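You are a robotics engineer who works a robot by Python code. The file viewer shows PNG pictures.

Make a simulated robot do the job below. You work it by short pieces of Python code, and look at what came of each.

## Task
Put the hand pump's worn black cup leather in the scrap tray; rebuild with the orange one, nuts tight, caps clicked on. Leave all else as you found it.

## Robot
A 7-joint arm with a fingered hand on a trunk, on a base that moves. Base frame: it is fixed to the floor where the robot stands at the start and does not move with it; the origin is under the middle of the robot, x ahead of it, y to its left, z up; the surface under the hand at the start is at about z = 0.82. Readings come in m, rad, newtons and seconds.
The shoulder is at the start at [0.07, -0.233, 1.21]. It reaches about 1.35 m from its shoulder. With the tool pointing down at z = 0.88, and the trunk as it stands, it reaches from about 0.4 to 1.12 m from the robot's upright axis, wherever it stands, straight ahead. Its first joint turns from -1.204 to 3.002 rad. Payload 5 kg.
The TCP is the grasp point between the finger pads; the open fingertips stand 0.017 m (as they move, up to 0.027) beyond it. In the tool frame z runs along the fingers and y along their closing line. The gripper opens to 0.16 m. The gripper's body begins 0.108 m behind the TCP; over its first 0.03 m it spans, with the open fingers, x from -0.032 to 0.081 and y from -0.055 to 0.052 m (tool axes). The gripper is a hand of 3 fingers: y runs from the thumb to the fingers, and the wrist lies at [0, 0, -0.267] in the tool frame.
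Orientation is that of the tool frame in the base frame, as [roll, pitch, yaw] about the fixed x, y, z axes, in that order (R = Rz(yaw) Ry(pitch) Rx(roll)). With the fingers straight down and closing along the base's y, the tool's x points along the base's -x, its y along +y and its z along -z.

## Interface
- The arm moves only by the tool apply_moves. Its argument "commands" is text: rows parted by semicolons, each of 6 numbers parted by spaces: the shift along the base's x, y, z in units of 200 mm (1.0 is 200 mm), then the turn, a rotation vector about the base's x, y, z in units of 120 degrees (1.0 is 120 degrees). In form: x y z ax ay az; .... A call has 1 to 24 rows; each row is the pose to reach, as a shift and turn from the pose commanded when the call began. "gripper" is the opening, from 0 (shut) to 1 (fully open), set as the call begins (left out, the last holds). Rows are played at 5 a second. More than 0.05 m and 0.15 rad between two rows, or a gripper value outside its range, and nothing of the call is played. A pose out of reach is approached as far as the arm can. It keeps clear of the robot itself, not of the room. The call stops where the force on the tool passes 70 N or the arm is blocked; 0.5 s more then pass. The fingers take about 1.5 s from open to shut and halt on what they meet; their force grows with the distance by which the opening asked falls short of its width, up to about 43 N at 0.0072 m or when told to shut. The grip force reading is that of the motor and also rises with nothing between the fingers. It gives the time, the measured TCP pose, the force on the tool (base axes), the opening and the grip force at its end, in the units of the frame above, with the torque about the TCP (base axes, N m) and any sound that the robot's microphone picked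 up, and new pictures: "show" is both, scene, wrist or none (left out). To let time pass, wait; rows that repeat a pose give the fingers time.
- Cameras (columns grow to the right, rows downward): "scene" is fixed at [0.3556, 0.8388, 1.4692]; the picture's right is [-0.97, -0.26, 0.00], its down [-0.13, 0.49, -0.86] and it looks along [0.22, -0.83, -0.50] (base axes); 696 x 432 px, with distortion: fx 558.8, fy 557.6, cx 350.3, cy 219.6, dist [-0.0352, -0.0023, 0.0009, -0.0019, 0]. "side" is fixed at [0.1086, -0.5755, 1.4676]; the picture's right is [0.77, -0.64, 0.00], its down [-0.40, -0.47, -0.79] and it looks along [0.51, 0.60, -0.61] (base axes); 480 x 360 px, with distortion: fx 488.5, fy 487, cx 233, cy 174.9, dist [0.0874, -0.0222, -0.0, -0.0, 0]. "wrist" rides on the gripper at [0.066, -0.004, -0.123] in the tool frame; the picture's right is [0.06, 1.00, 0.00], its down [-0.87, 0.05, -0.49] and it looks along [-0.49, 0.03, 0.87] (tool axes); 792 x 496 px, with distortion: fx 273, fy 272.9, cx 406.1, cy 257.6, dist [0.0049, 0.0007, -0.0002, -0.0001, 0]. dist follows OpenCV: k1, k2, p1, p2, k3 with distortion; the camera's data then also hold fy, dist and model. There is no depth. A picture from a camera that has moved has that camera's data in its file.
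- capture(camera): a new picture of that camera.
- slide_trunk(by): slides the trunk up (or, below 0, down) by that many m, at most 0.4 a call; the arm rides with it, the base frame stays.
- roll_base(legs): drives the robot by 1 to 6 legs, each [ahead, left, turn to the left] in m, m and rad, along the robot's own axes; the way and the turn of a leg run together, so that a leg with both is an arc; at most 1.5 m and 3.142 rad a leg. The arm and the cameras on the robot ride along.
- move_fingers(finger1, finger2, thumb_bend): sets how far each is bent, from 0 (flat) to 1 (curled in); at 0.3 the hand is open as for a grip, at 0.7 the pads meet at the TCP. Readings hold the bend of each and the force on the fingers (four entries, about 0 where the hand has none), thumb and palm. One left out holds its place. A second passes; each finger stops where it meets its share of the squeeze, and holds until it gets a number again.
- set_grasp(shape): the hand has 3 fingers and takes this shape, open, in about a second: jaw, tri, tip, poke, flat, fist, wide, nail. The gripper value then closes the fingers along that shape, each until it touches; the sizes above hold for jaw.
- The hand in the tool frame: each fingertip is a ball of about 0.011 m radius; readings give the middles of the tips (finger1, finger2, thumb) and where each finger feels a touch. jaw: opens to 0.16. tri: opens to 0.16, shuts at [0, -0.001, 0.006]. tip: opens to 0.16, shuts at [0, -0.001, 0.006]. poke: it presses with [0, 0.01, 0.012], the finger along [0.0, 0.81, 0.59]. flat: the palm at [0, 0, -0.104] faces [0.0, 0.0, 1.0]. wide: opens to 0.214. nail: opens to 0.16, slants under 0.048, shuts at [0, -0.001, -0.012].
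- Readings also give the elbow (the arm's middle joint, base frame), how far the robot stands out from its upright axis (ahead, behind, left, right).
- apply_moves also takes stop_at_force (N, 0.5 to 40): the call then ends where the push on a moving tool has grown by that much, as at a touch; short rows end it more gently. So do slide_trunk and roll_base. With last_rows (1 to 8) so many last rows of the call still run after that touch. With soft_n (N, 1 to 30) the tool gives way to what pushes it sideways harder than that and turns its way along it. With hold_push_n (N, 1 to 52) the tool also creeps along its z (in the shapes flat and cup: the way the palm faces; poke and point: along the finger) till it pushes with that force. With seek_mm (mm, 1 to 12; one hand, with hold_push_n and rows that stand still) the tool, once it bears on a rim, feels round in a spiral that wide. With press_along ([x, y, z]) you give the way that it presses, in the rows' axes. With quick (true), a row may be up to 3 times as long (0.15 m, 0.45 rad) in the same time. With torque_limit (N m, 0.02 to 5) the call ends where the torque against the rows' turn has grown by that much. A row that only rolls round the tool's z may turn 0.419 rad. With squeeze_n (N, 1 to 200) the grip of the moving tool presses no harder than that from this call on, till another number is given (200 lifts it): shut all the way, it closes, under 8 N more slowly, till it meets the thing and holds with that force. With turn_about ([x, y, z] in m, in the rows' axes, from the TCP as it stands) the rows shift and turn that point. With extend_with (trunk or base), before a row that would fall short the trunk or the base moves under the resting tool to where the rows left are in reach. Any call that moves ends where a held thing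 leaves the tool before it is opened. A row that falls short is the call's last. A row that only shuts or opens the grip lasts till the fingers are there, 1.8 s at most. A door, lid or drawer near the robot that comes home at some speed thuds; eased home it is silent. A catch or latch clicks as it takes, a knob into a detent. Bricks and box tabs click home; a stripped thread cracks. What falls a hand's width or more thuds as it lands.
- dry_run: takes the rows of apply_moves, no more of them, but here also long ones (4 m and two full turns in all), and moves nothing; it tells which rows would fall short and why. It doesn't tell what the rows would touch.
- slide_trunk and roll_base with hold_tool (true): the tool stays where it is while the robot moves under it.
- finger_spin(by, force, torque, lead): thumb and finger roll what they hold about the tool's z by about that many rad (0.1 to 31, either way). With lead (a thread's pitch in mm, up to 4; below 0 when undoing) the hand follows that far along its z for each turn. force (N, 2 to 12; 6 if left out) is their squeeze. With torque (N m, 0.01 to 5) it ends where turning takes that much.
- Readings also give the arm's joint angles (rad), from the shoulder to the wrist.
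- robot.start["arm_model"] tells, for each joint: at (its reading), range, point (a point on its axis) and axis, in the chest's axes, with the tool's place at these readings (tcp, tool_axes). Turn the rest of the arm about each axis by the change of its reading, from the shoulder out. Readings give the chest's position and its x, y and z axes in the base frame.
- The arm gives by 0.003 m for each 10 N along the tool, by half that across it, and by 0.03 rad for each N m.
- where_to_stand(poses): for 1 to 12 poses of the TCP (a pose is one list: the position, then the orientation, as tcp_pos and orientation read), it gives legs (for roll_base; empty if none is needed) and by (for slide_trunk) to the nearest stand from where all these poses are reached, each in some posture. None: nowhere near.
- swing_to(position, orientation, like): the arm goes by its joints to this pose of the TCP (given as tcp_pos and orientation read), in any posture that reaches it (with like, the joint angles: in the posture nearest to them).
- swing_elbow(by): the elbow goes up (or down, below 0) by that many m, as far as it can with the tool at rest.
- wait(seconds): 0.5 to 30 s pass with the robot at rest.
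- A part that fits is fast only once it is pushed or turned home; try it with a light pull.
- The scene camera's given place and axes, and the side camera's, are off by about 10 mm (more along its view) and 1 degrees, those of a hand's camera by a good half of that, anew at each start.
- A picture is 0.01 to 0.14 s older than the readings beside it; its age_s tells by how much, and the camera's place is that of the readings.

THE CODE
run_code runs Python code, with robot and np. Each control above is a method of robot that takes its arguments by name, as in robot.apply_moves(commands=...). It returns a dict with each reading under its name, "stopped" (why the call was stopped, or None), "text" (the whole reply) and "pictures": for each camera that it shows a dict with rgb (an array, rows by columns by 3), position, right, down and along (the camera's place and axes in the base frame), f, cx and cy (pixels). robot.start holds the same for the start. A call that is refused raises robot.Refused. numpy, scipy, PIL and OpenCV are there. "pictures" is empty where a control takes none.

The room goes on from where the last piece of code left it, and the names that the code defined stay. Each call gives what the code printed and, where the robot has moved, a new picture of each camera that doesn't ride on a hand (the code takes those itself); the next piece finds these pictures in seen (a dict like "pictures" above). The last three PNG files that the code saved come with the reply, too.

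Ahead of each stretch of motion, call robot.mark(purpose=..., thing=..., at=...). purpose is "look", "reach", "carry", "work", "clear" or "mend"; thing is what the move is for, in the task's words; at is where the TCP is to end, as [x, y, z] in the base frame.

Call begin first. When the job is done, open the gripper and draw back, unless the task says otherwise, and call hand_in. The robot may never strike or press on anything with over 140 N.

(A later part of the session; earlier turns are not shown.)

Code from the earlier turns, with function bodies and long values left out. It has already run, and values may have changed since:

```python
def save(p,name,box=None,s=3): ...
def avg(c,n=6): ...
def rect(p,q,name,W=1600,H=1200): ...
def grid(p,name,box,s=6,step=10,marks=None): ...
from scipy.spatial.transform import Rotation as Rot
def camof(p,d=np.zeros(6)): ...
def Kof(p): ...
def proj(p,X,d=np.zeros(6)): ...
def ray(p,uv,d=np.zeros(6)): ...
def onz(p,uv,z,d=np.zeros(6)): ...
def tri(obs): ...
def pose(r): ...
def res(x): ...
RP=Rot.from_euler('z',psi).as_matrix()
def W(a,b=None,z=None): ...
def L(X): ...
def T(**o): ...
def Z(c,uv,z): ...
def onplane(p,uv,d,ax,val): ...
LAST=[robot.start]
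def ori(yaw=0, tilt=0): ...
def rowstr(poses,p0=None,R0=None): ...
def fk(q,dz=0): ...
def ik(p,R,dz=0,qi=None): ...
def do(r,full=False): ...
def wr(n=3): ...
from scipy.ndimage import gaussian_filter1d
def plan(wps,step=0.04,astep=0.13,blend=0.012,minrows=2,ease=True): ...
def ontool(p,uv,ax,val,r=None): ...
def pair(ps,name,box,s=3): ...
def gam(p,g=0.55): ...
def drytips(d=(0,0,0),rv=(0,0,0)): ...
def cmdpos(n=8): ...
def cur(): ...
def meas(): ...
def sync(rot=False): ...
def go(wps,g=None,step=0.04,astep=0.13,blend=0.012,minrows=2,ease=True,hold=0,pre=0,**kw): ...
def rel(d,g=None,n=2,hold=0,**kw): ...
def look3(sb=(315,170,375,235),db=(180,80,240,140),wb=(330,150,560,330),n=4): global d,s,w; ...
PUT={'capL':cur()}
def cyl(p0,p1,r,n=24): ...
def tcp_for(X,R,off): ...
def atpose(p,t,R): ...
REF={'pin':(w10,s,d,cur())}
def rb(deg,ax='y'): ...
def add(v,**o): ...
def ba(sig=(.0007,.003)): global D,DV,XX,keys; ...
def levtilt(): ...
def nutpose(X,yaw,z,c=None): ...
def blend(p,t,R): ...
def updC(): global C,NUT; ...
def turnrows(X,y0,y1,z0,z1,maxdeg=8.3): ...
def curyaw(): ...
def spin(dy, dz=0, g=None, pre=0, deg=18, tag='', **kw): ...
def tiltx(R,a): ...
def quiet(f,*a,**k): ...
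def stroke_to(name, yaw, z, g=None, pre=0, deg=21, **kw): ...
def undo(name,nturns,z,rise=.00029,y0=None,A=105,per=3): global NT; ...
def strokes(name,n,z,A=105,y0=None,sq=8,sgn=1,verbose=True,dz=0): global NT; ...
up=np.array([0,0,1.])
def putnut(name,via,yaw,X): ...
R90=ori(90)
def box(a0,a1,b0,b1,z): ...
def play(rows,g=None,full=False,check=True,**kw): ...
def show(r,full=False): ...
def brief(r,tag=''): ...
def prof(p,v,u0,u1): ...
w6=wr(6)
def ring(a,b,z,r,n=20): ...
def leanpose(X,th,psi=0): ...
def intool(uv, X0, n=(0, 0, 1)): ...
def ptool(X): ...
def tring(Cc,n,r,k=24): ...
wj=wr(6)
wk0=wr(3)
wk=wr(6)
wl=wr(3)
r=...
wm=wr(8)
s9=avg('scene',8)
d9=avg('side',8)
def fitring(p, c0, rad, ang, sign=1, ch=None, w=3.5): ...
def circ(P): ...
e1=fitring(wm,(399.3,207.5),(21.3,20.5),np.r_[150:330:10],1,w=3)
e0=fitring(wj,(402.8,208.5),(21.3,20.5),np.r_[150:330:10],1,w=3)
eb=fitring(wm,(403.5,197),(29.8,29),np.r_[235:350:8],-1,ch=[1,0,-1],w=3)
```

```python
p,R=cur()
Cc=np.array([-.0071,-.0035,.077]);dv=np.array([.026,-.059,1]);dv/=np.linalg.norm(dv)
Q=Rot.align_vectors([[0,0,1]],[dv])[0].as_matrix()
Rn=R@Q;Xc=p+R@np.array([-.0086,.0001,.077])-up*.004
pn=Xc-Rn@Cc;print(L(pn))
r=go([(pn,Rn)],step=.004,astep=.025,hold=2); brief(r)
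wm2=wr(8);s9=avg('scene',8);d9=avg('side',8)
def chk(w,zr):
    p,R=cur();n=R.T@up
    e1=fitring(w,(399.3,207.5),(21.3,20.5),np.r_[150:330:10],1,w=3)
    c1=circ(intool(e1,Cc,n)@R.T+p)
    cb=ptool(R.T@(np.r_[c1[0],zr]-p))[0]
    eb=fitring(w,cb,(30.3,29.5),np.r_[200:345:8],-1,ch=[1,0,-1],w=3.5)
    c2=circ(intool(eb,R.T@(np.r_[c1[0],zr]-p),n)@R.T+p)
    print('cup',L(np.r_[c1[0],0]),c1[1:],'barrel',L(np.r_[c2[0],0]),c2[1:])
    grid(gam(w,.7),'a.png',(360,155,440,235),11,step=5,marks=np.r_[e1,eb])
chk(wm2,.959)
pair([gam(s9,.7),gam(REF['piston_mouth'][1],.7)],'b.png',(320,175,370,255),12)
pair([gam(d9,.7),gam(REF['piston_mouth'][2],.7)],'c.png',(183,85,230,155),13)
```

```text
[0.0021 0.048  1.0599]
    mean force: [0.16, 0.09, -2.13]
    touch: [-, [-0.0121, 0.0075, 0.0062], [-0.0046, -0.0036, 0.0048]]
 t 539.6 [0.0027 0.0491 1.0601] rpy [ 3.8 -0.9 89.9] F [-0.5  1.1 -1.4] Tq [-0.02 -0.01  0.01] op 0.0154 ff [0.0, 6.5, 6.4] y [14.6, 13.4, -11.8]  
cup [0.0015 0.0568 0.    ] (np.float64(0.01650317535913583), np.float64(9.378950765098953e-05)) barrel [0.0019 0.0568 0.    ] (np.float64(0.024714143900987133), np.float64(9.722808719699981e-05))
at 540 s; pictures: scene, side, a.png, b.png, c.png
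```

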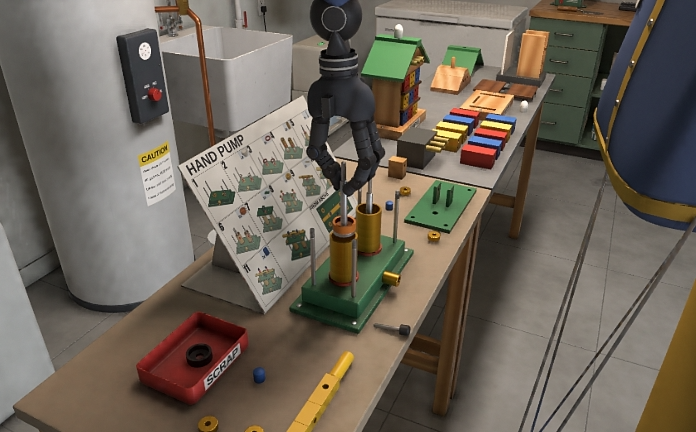

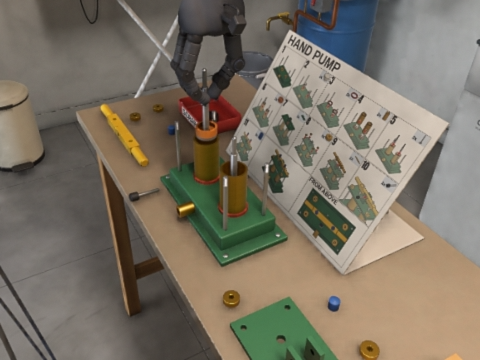

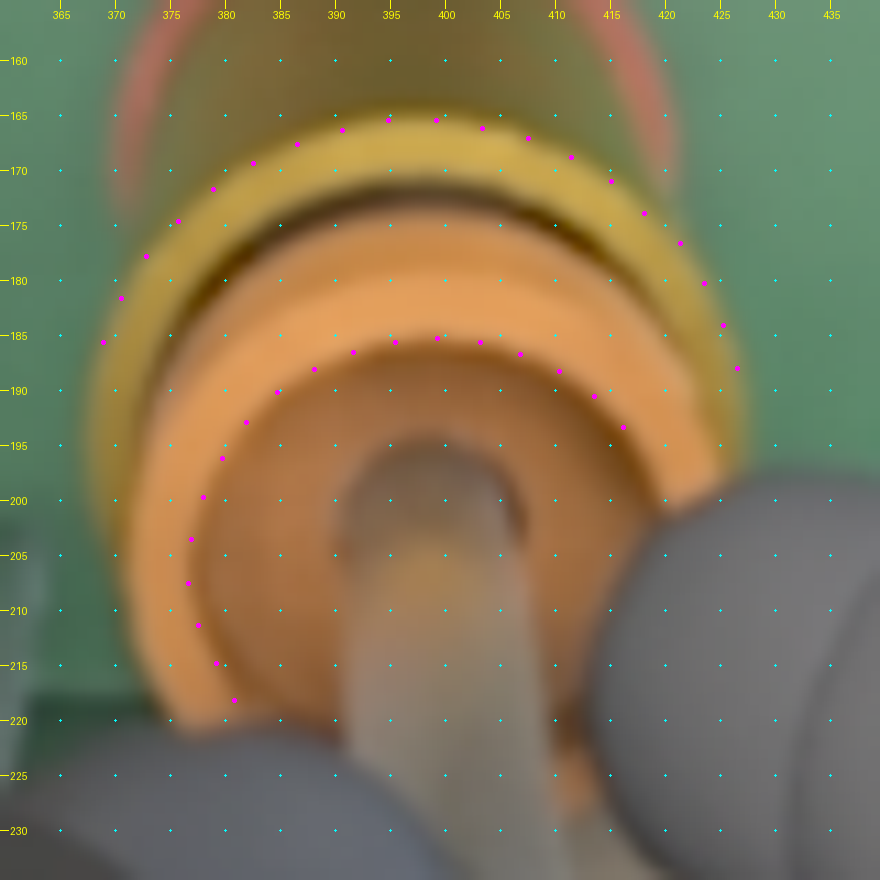

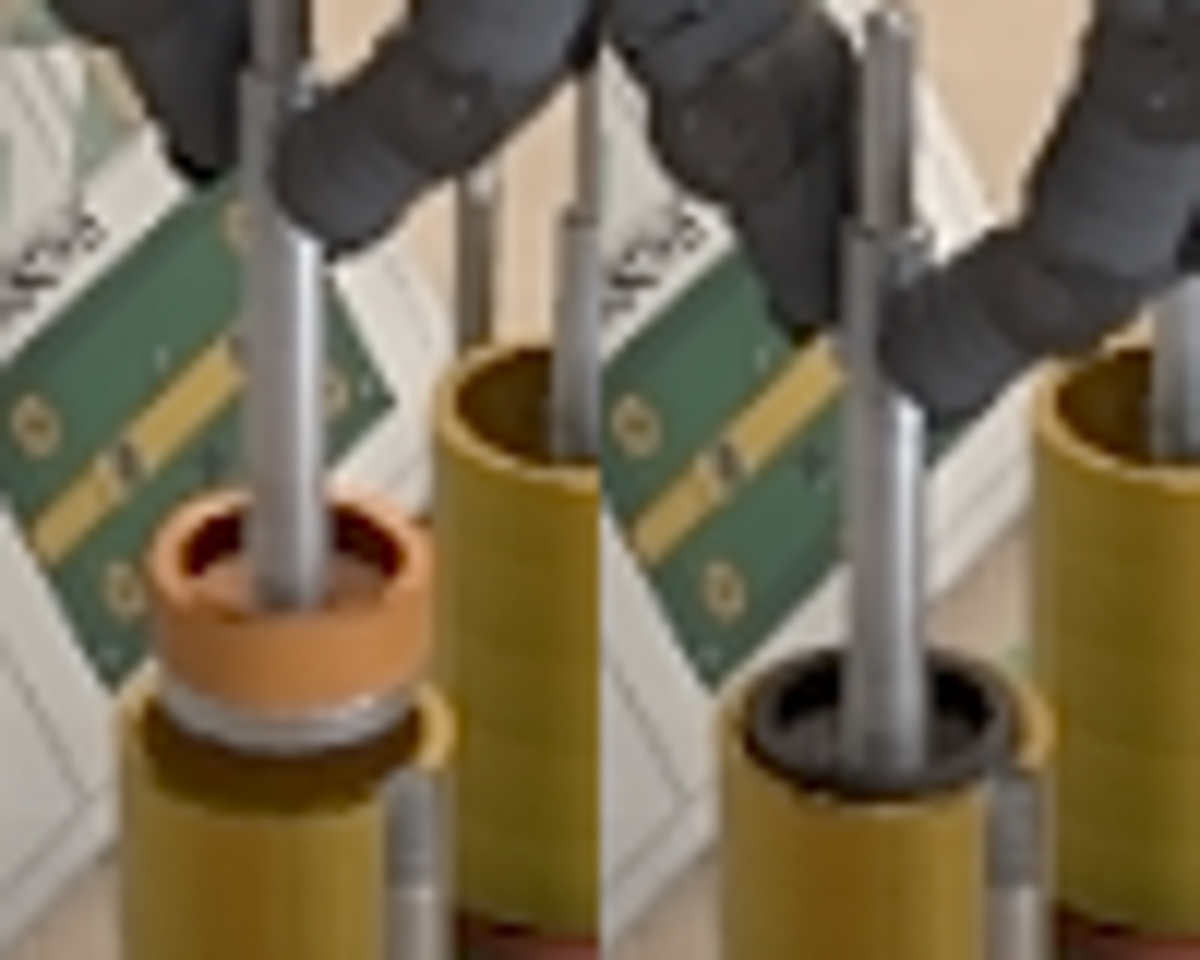

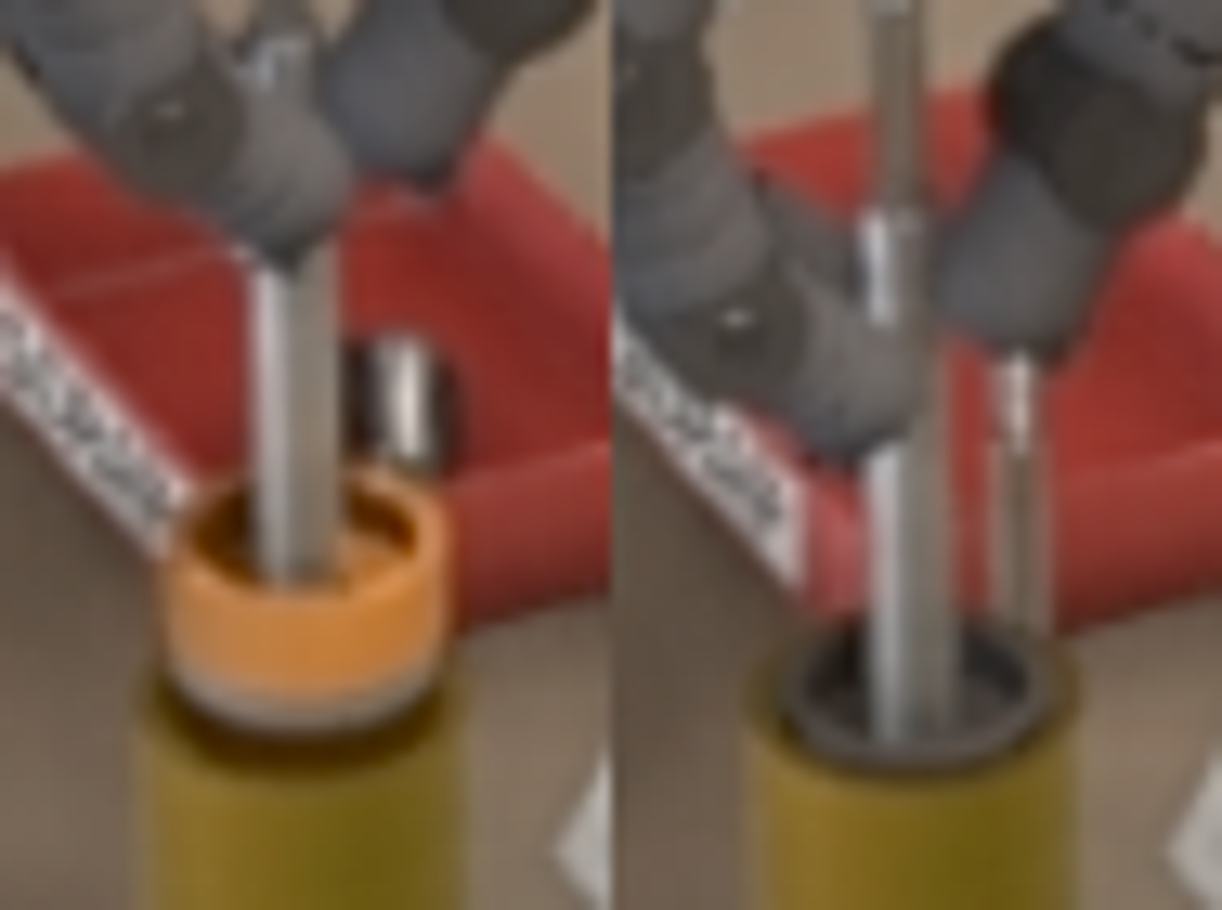

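```python
p,R=cur();d=RP@np.array([.0002,0,0])
r=go([(p+d-up*.030,R)],step=.003,ease=False,stop_at_force=1.8); brief(r)
wm3=wr(6);s9=avg('scene',6);d9=avg('side',6)
grid(gam(wm3,.7),'a.png',(355,155,445,245),9,step=5)
pair([gam(s9,.7),gam(REF['piston_mouth'][1],.7)],'b.png',(320,185,370,290),9)
```

```text
touch: [-, [-0.0121, 0.0072, 0.0064], [-0.0047, -0.003, 0.0053]]
 t 542.1 [0.0036 0.0467 1.0296] rpy [ 3.8 -0.9 90. ] F [-0.8  1.  -1.6] Tq [-0.02  0.02  0.01] op 0.0154 ff [0.0, 6.5, 6.5] y [14.6, 13.4, -11.8]
at 542 s; pictures: scene, side, a.png, b.png
```

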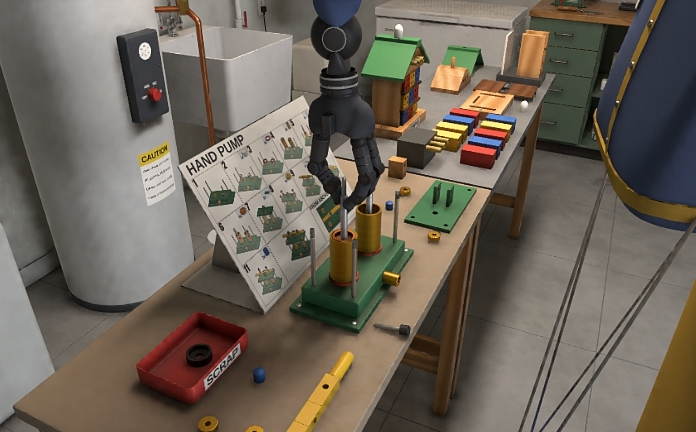

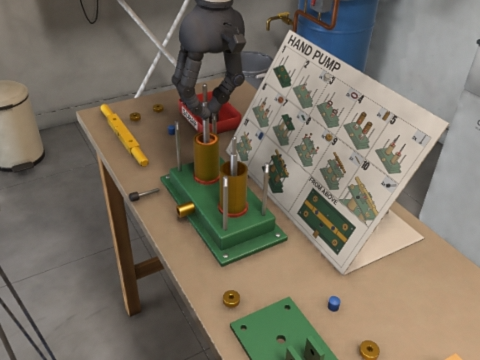

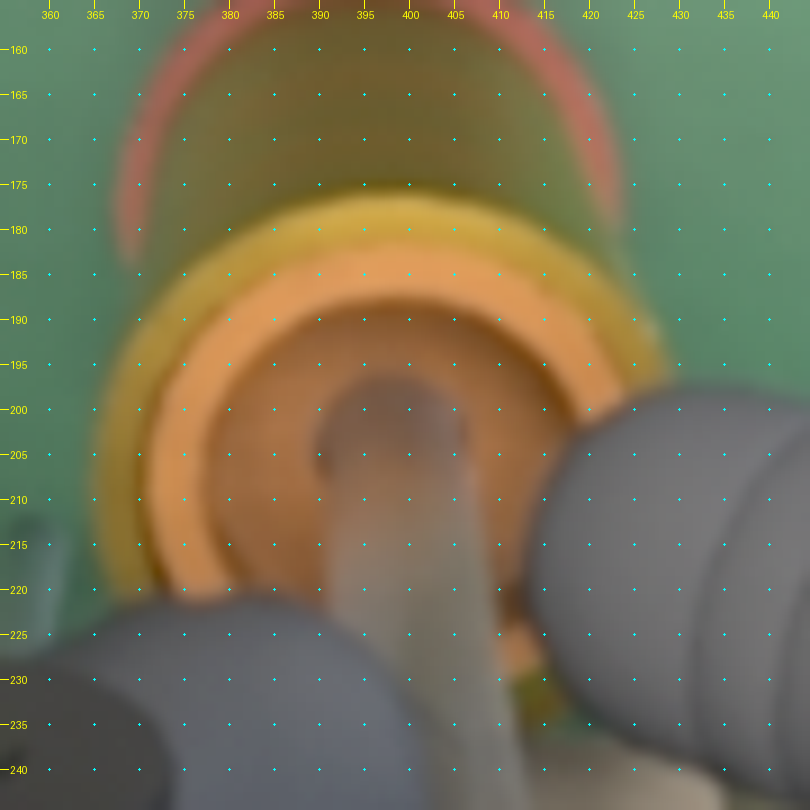

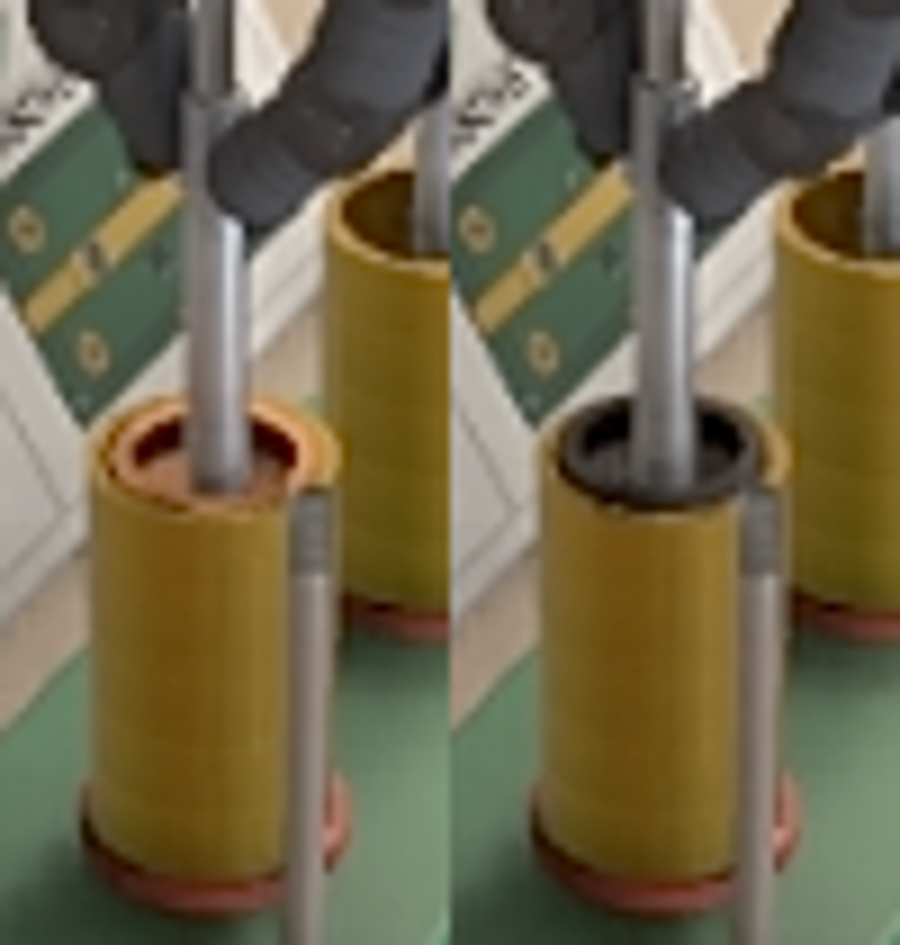

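```python
p,R=cur()
r=go([(p-up*.022,R)],step=.005,ease=False,stop_at_force=1.8); brief(r)
wm4=wr(6);s9=avg('scene',6)
pair([gam(wm2,.7),gam(wm3,.7),gam(wm4,.7)],'a.png',(360,160,440,330),5.5)
pair([gam(s9,.7),gam(REF['piston_mouth'][1],.7)],'b.png',(320,185,370,290),9)
```

```text
touch: [-, [-0.0119, 0.0064, 0.007], [-0.0054, -0.0036, 0.0049]]
 t 543.5 [0.0028 0.0483 1.0089] rpy [ 3.8 -0.9 89.9] F [ 1.  -0.8 -1.5] Tq [ 0.   -0.01 -0.01] op 0.0154 ff [0.0, 6.5, 6.5] y [14.6, 13.4, -11.8]
at 543 s; pictures: scene, side, a.png, b.png
```

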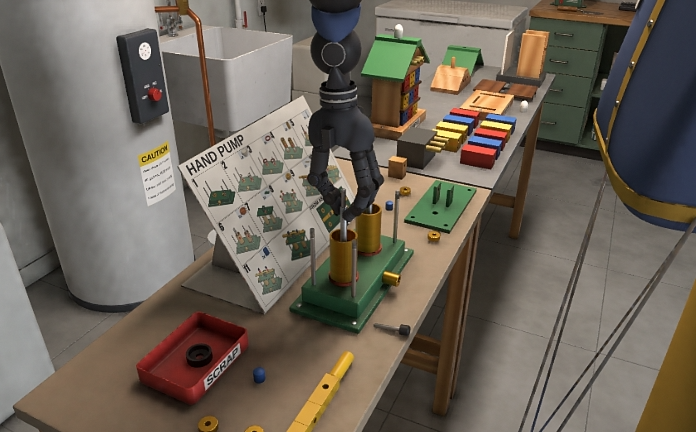

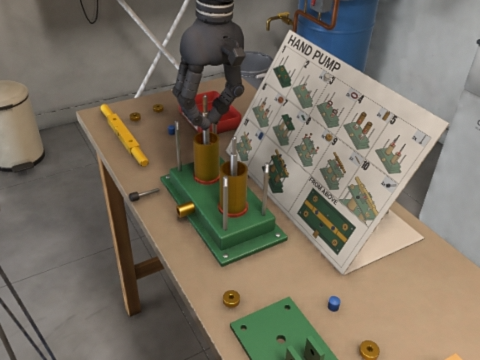

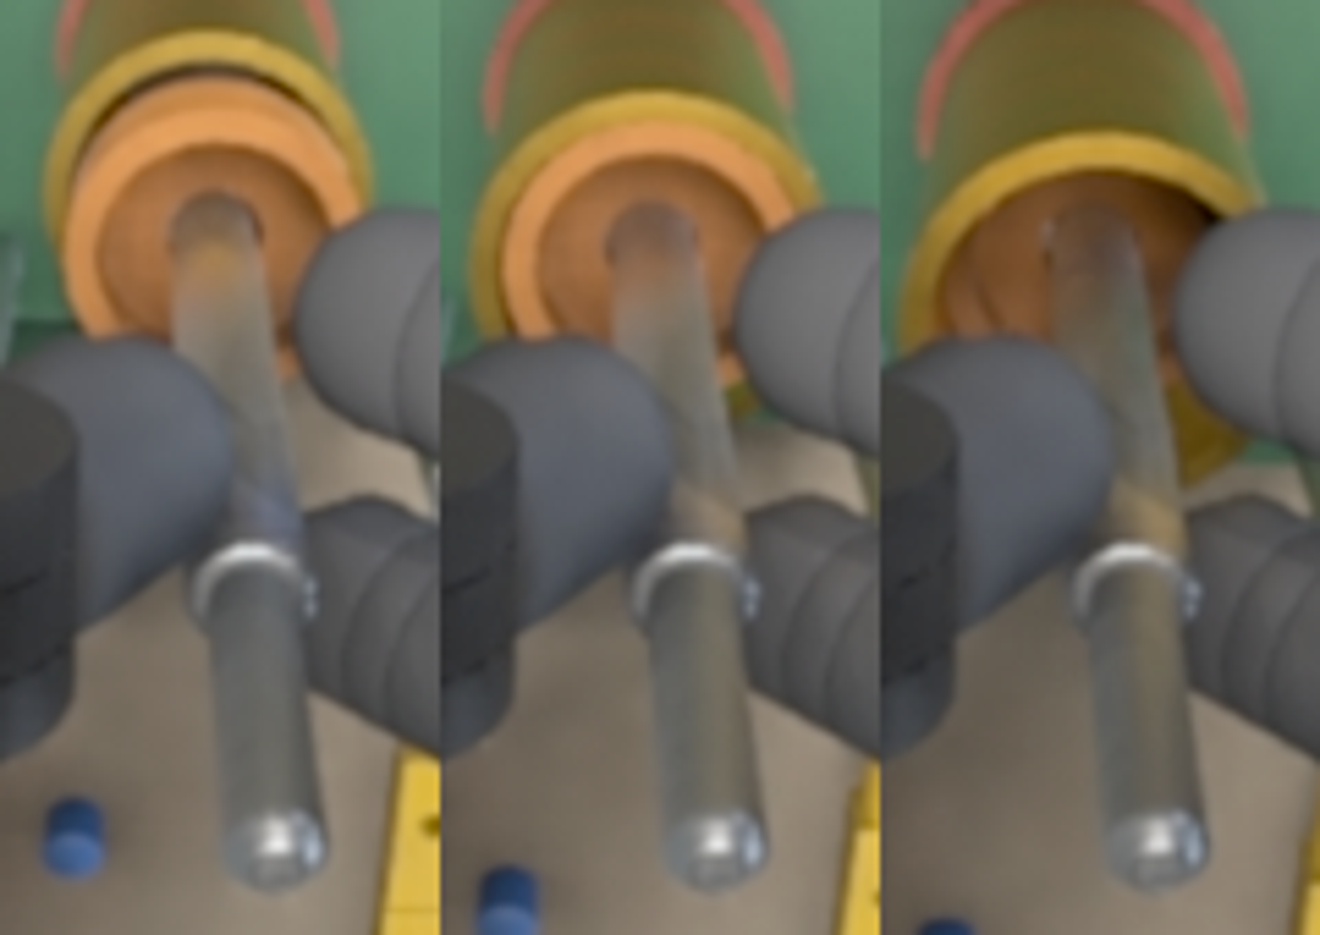

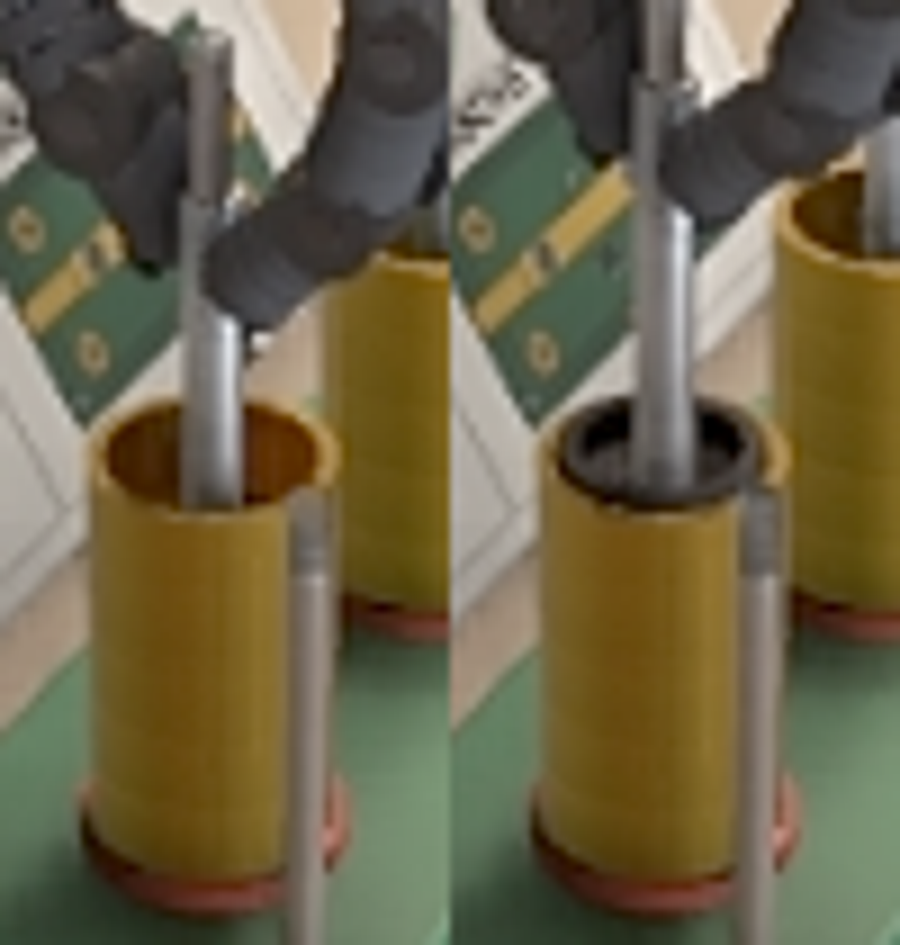

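```python
p,R=cur()
r=go([(p-up*.016,R)],step=.005,ease=False); brief(r)
p,R=cur()
r=go([(p-up*.011,R)],step=.002,ease=False,stop_at_force=1.8); brief(r)
wm5=wr(6);s9=avg('scene',6)
pair([gam(wm4,.6),gam(wm5,.6),gam(w6,.6)],'a.png',(360,160,440,330),5.5)
pair([gam(s9,.7),gam(REF['open'][1],.7)],'b.png',(320,185,370,290),9)
```

```text
touch: [-, [-0.0121, 0.0078, 0.0056], [-0.005, -0.0032, 0.0058]]
 t 544.5 [0.0019 0.0489 0.9929] rpy [ 3.8 -0.9 89.9] F [ 0.   0.8 -2.5] Tq [-0.04  0.04  0.  ] op 0.0154 ff [0.1, 6.5, 6.6] y [14.6, 13.4, -11.8]  
    touch: [-, [-0.0121, 0.0069, 0.0061], [-0.0057, -0.002, 0.0055]]
    stopped in row 6: the force on the tool changed by as much as was asked; the commanded pose now lies on the row's line, as far along as the tool got
    cmd [0.0025 0.0481 0.9836]
 t 546.4 [0.0023 0.049  0.9852] rpy [ 3.8 -1.  89.9] F [ 0.6  0.4 -0.6] Tq [0.03 0.01 0.  ] op 0.0153 ff [0.0, 6.8, 6.7] y [14.6, 13.4, -11.8] stopped in row 6: the force on the tool changed by as much as was asked; the commanded pose now lies on the row's line, as far along as the tool got
at 546 s; pictures: scene, side, a.png, b.png
```

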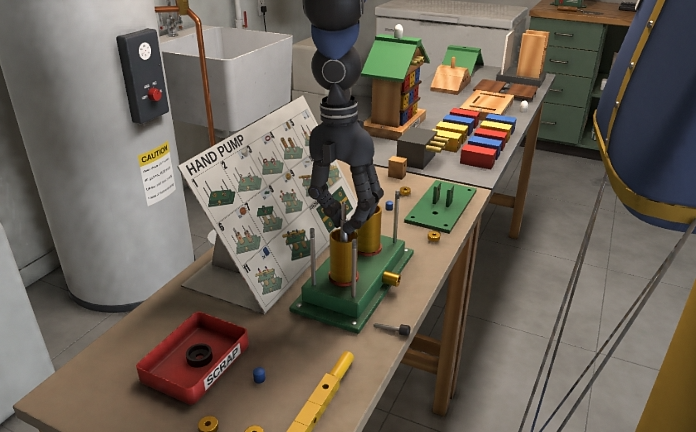

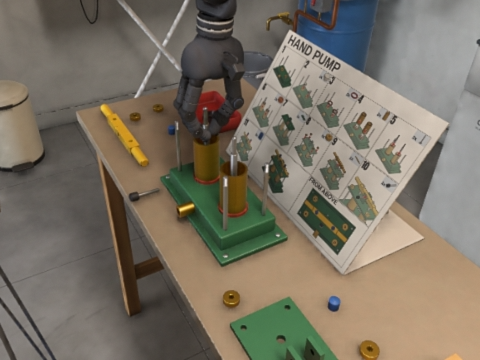

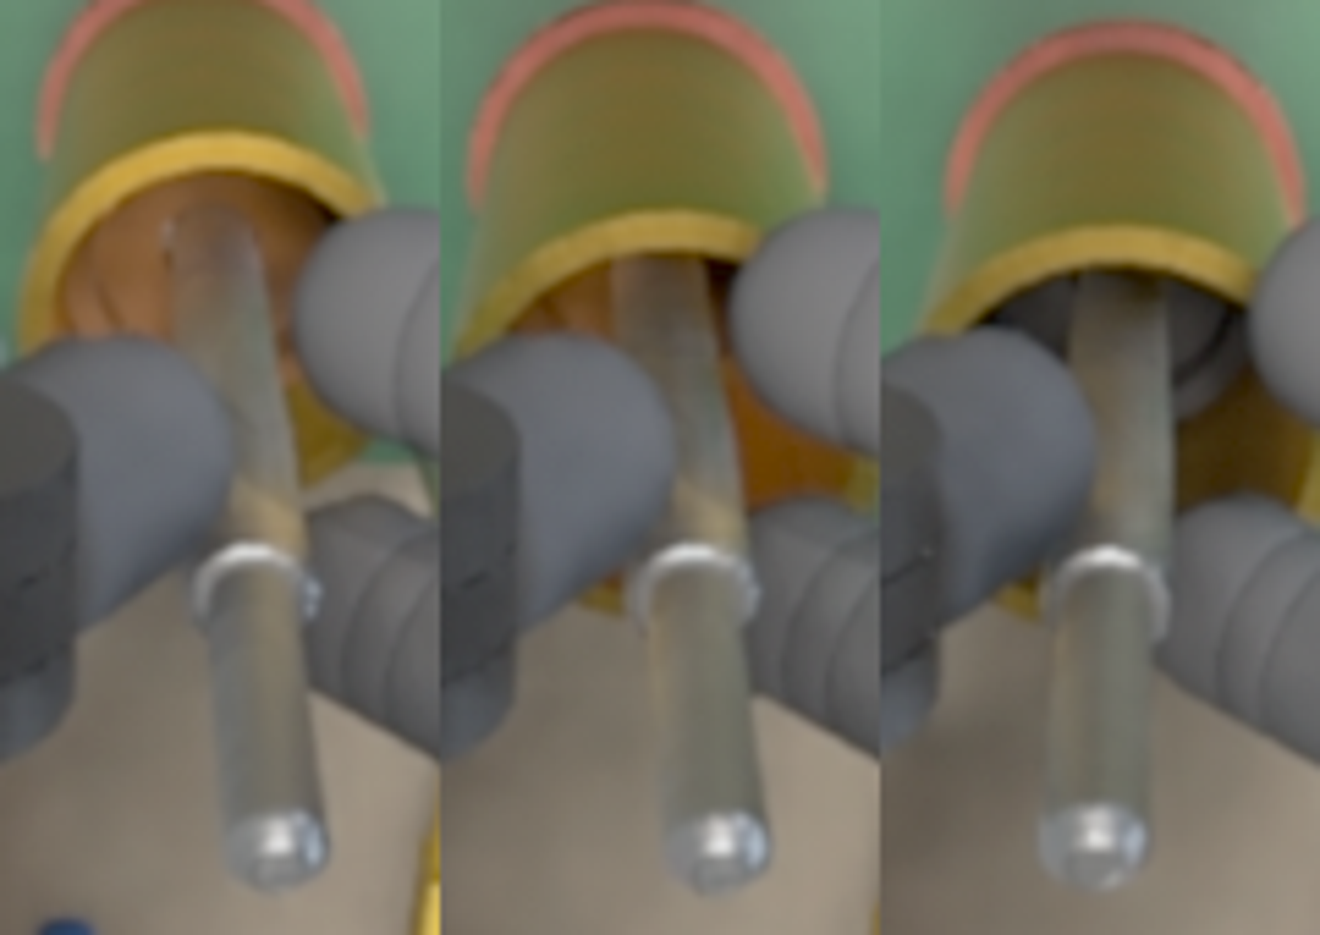

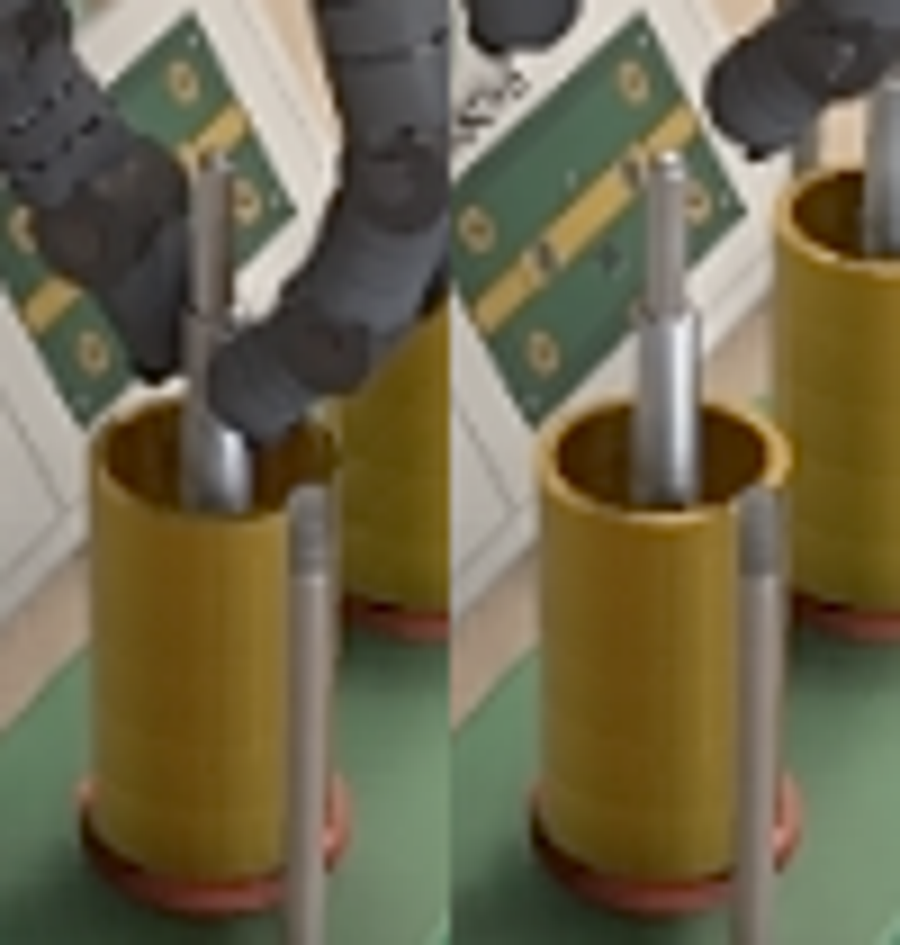

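```python
robot.mark(purpose='clear',thing='left piston rod',at=[float(x) for x in W(.002,.056,1.056)])
r=go([(W(.002,.056,1.056),R90)],g=.034,pre=3,step=.025); brief(r)
wn=wr(8);s9=avg('scene',6);d9=avg('side',6)
REF['open2']=(wn,s9,d9,LAST[0],cur())
pair([gam(wn,.55),gam(REF['open'][0],.55)],'a.png',(365,0,460,240),4.5)
pair([gam(s9,.7),gam(REF['open'][1],.7)],'b.png',(320,165,390,290),8)
pair([gam(d9,.7),gam(REF['open'][2],.7)],'c.png',(180,95,260,225),8)
```

```text
t 549.3 [0.0012 0.0542 1.0543] rpy [ 0.5  0.4 89.7] F [ 0.3 -0.3  0.8] Tq [-0.    0.02  0.01] op 0.0332 ff [0.1, 0.0, 0.0] y [27.4, 28.3, -29.4]
at 549 s; pictures: scene, side, a.png, b.png, c.png
```

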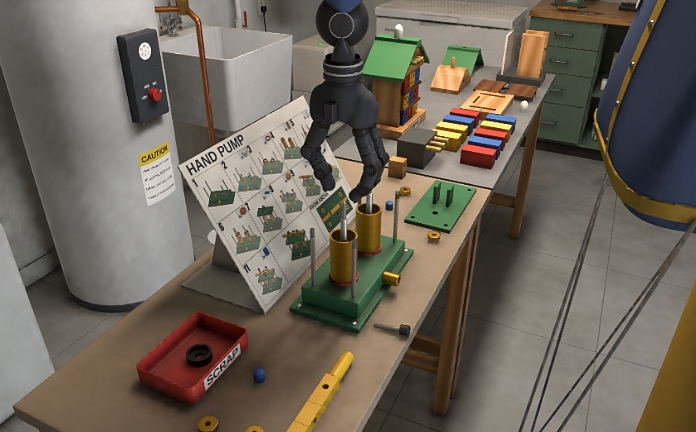

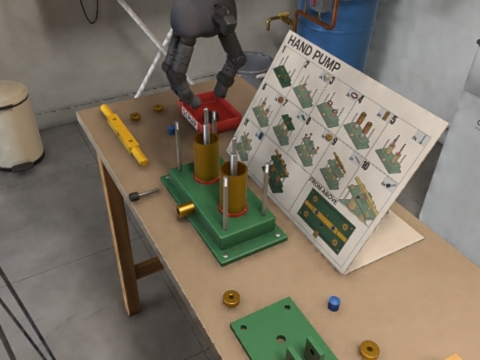

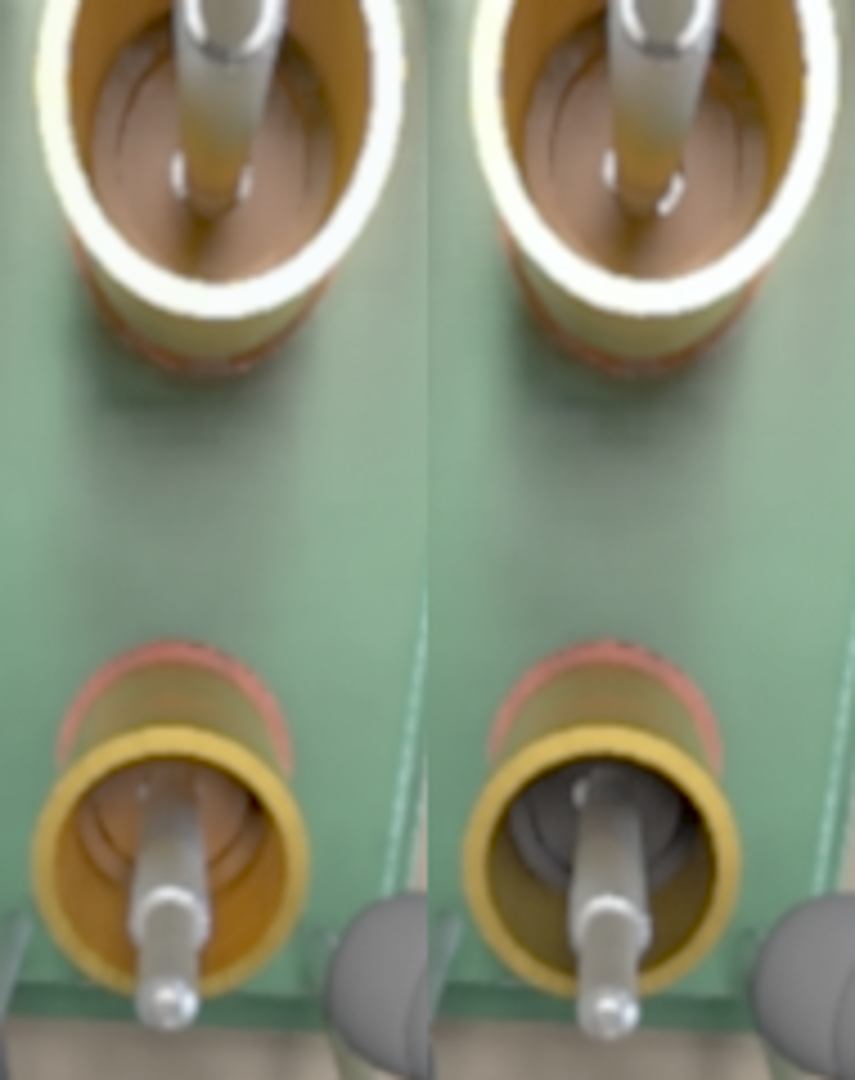

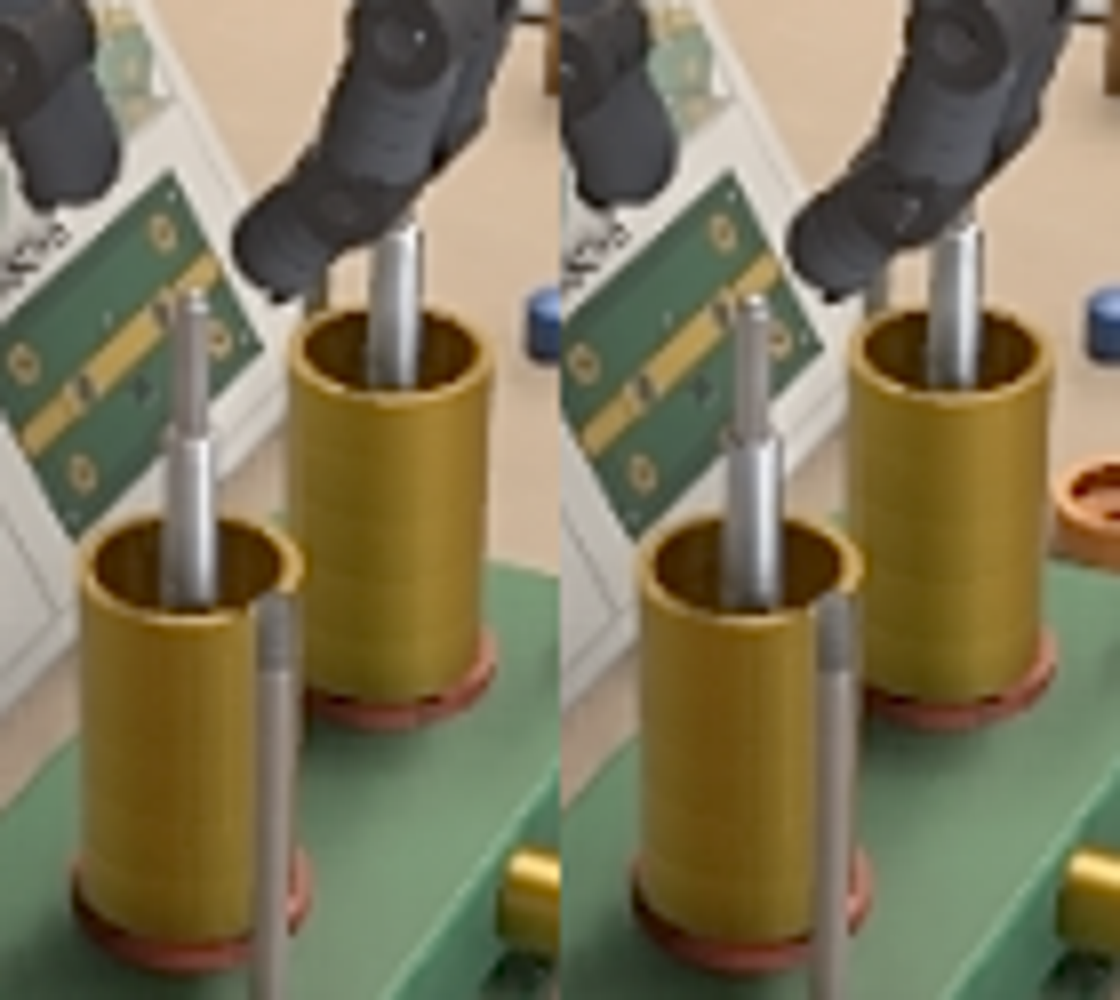

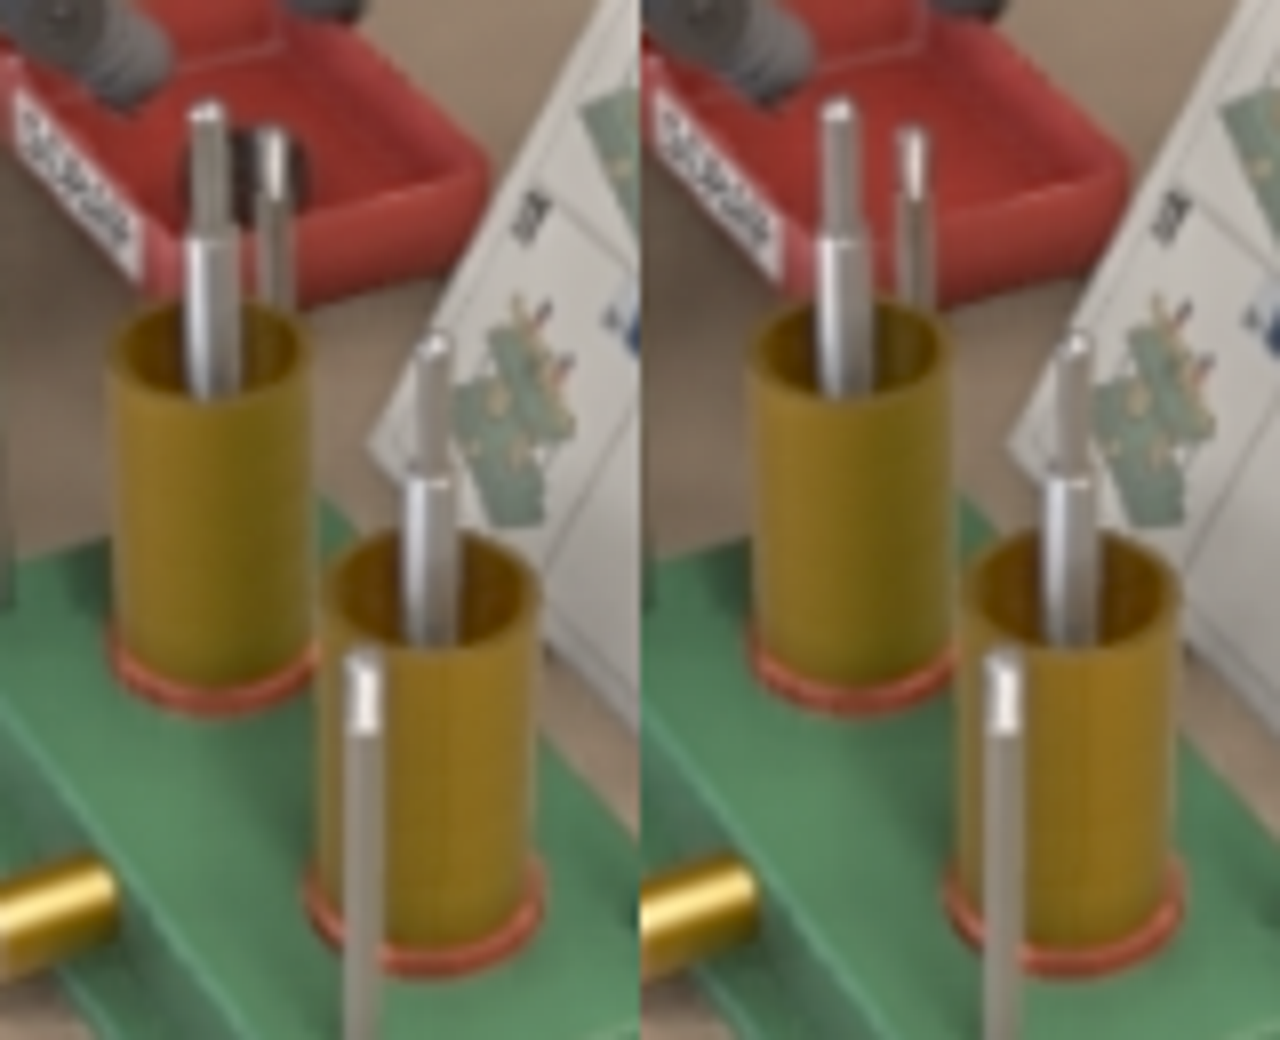

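```python
pp,Rp=PUT['plate'];print(L(pp))
robot.mark(purpose='reach',thing='top plate',at=[float(x) for x in pp])
r=go([(W(-.005,-.16,1.056),R90),(W(-.04,-.30,.985),R90),(pp+up*.07,R90),(pp+up*.045,R90)],g=.058,step=.04,blend=.02,squeeze_n=25); brief(r)
wa=wr(4)
r=go([(pp+up*.001,R90)],step=.018,hold=1); brief(r)
wb=wr(6)
pair([gam(wb,.7),gam(REF['plate_table'][0],.7),gam(REF['plate_home'][0],.7)],'a.png',(335,180,475,320),3.6)
pair([gam(wa,.7),gam(REF['plate_above'][0],.7)],'b.png',(280,0,560,350),2.4)
```

```text
[-0.06   -0.3651  0.8591]
 t 552.5 [-0.0599 -0.3666  0.903 ] rpy [ 0.6  0.5 89.7] F [ 0.7 -0.1 -0.2] Tq [ 0.05  0.02 -0.01] op 0.0578 ff [0.0, 0.0, 0.1] y [38.7, 39.4, -40.9]  
 t 553.5 [-0.0608 -0.3664  0.8586] rpy [ 0.6  0.5 89.7] F [0.7 0.2 0.9] Tq [-0.03  0.03  0.01] op 0.0578 ff [0.1, 0.0, 0.0] y [38.7, 39.4, -40.9]
at 554 s; pictures: scene, side, a.png, b.png
```

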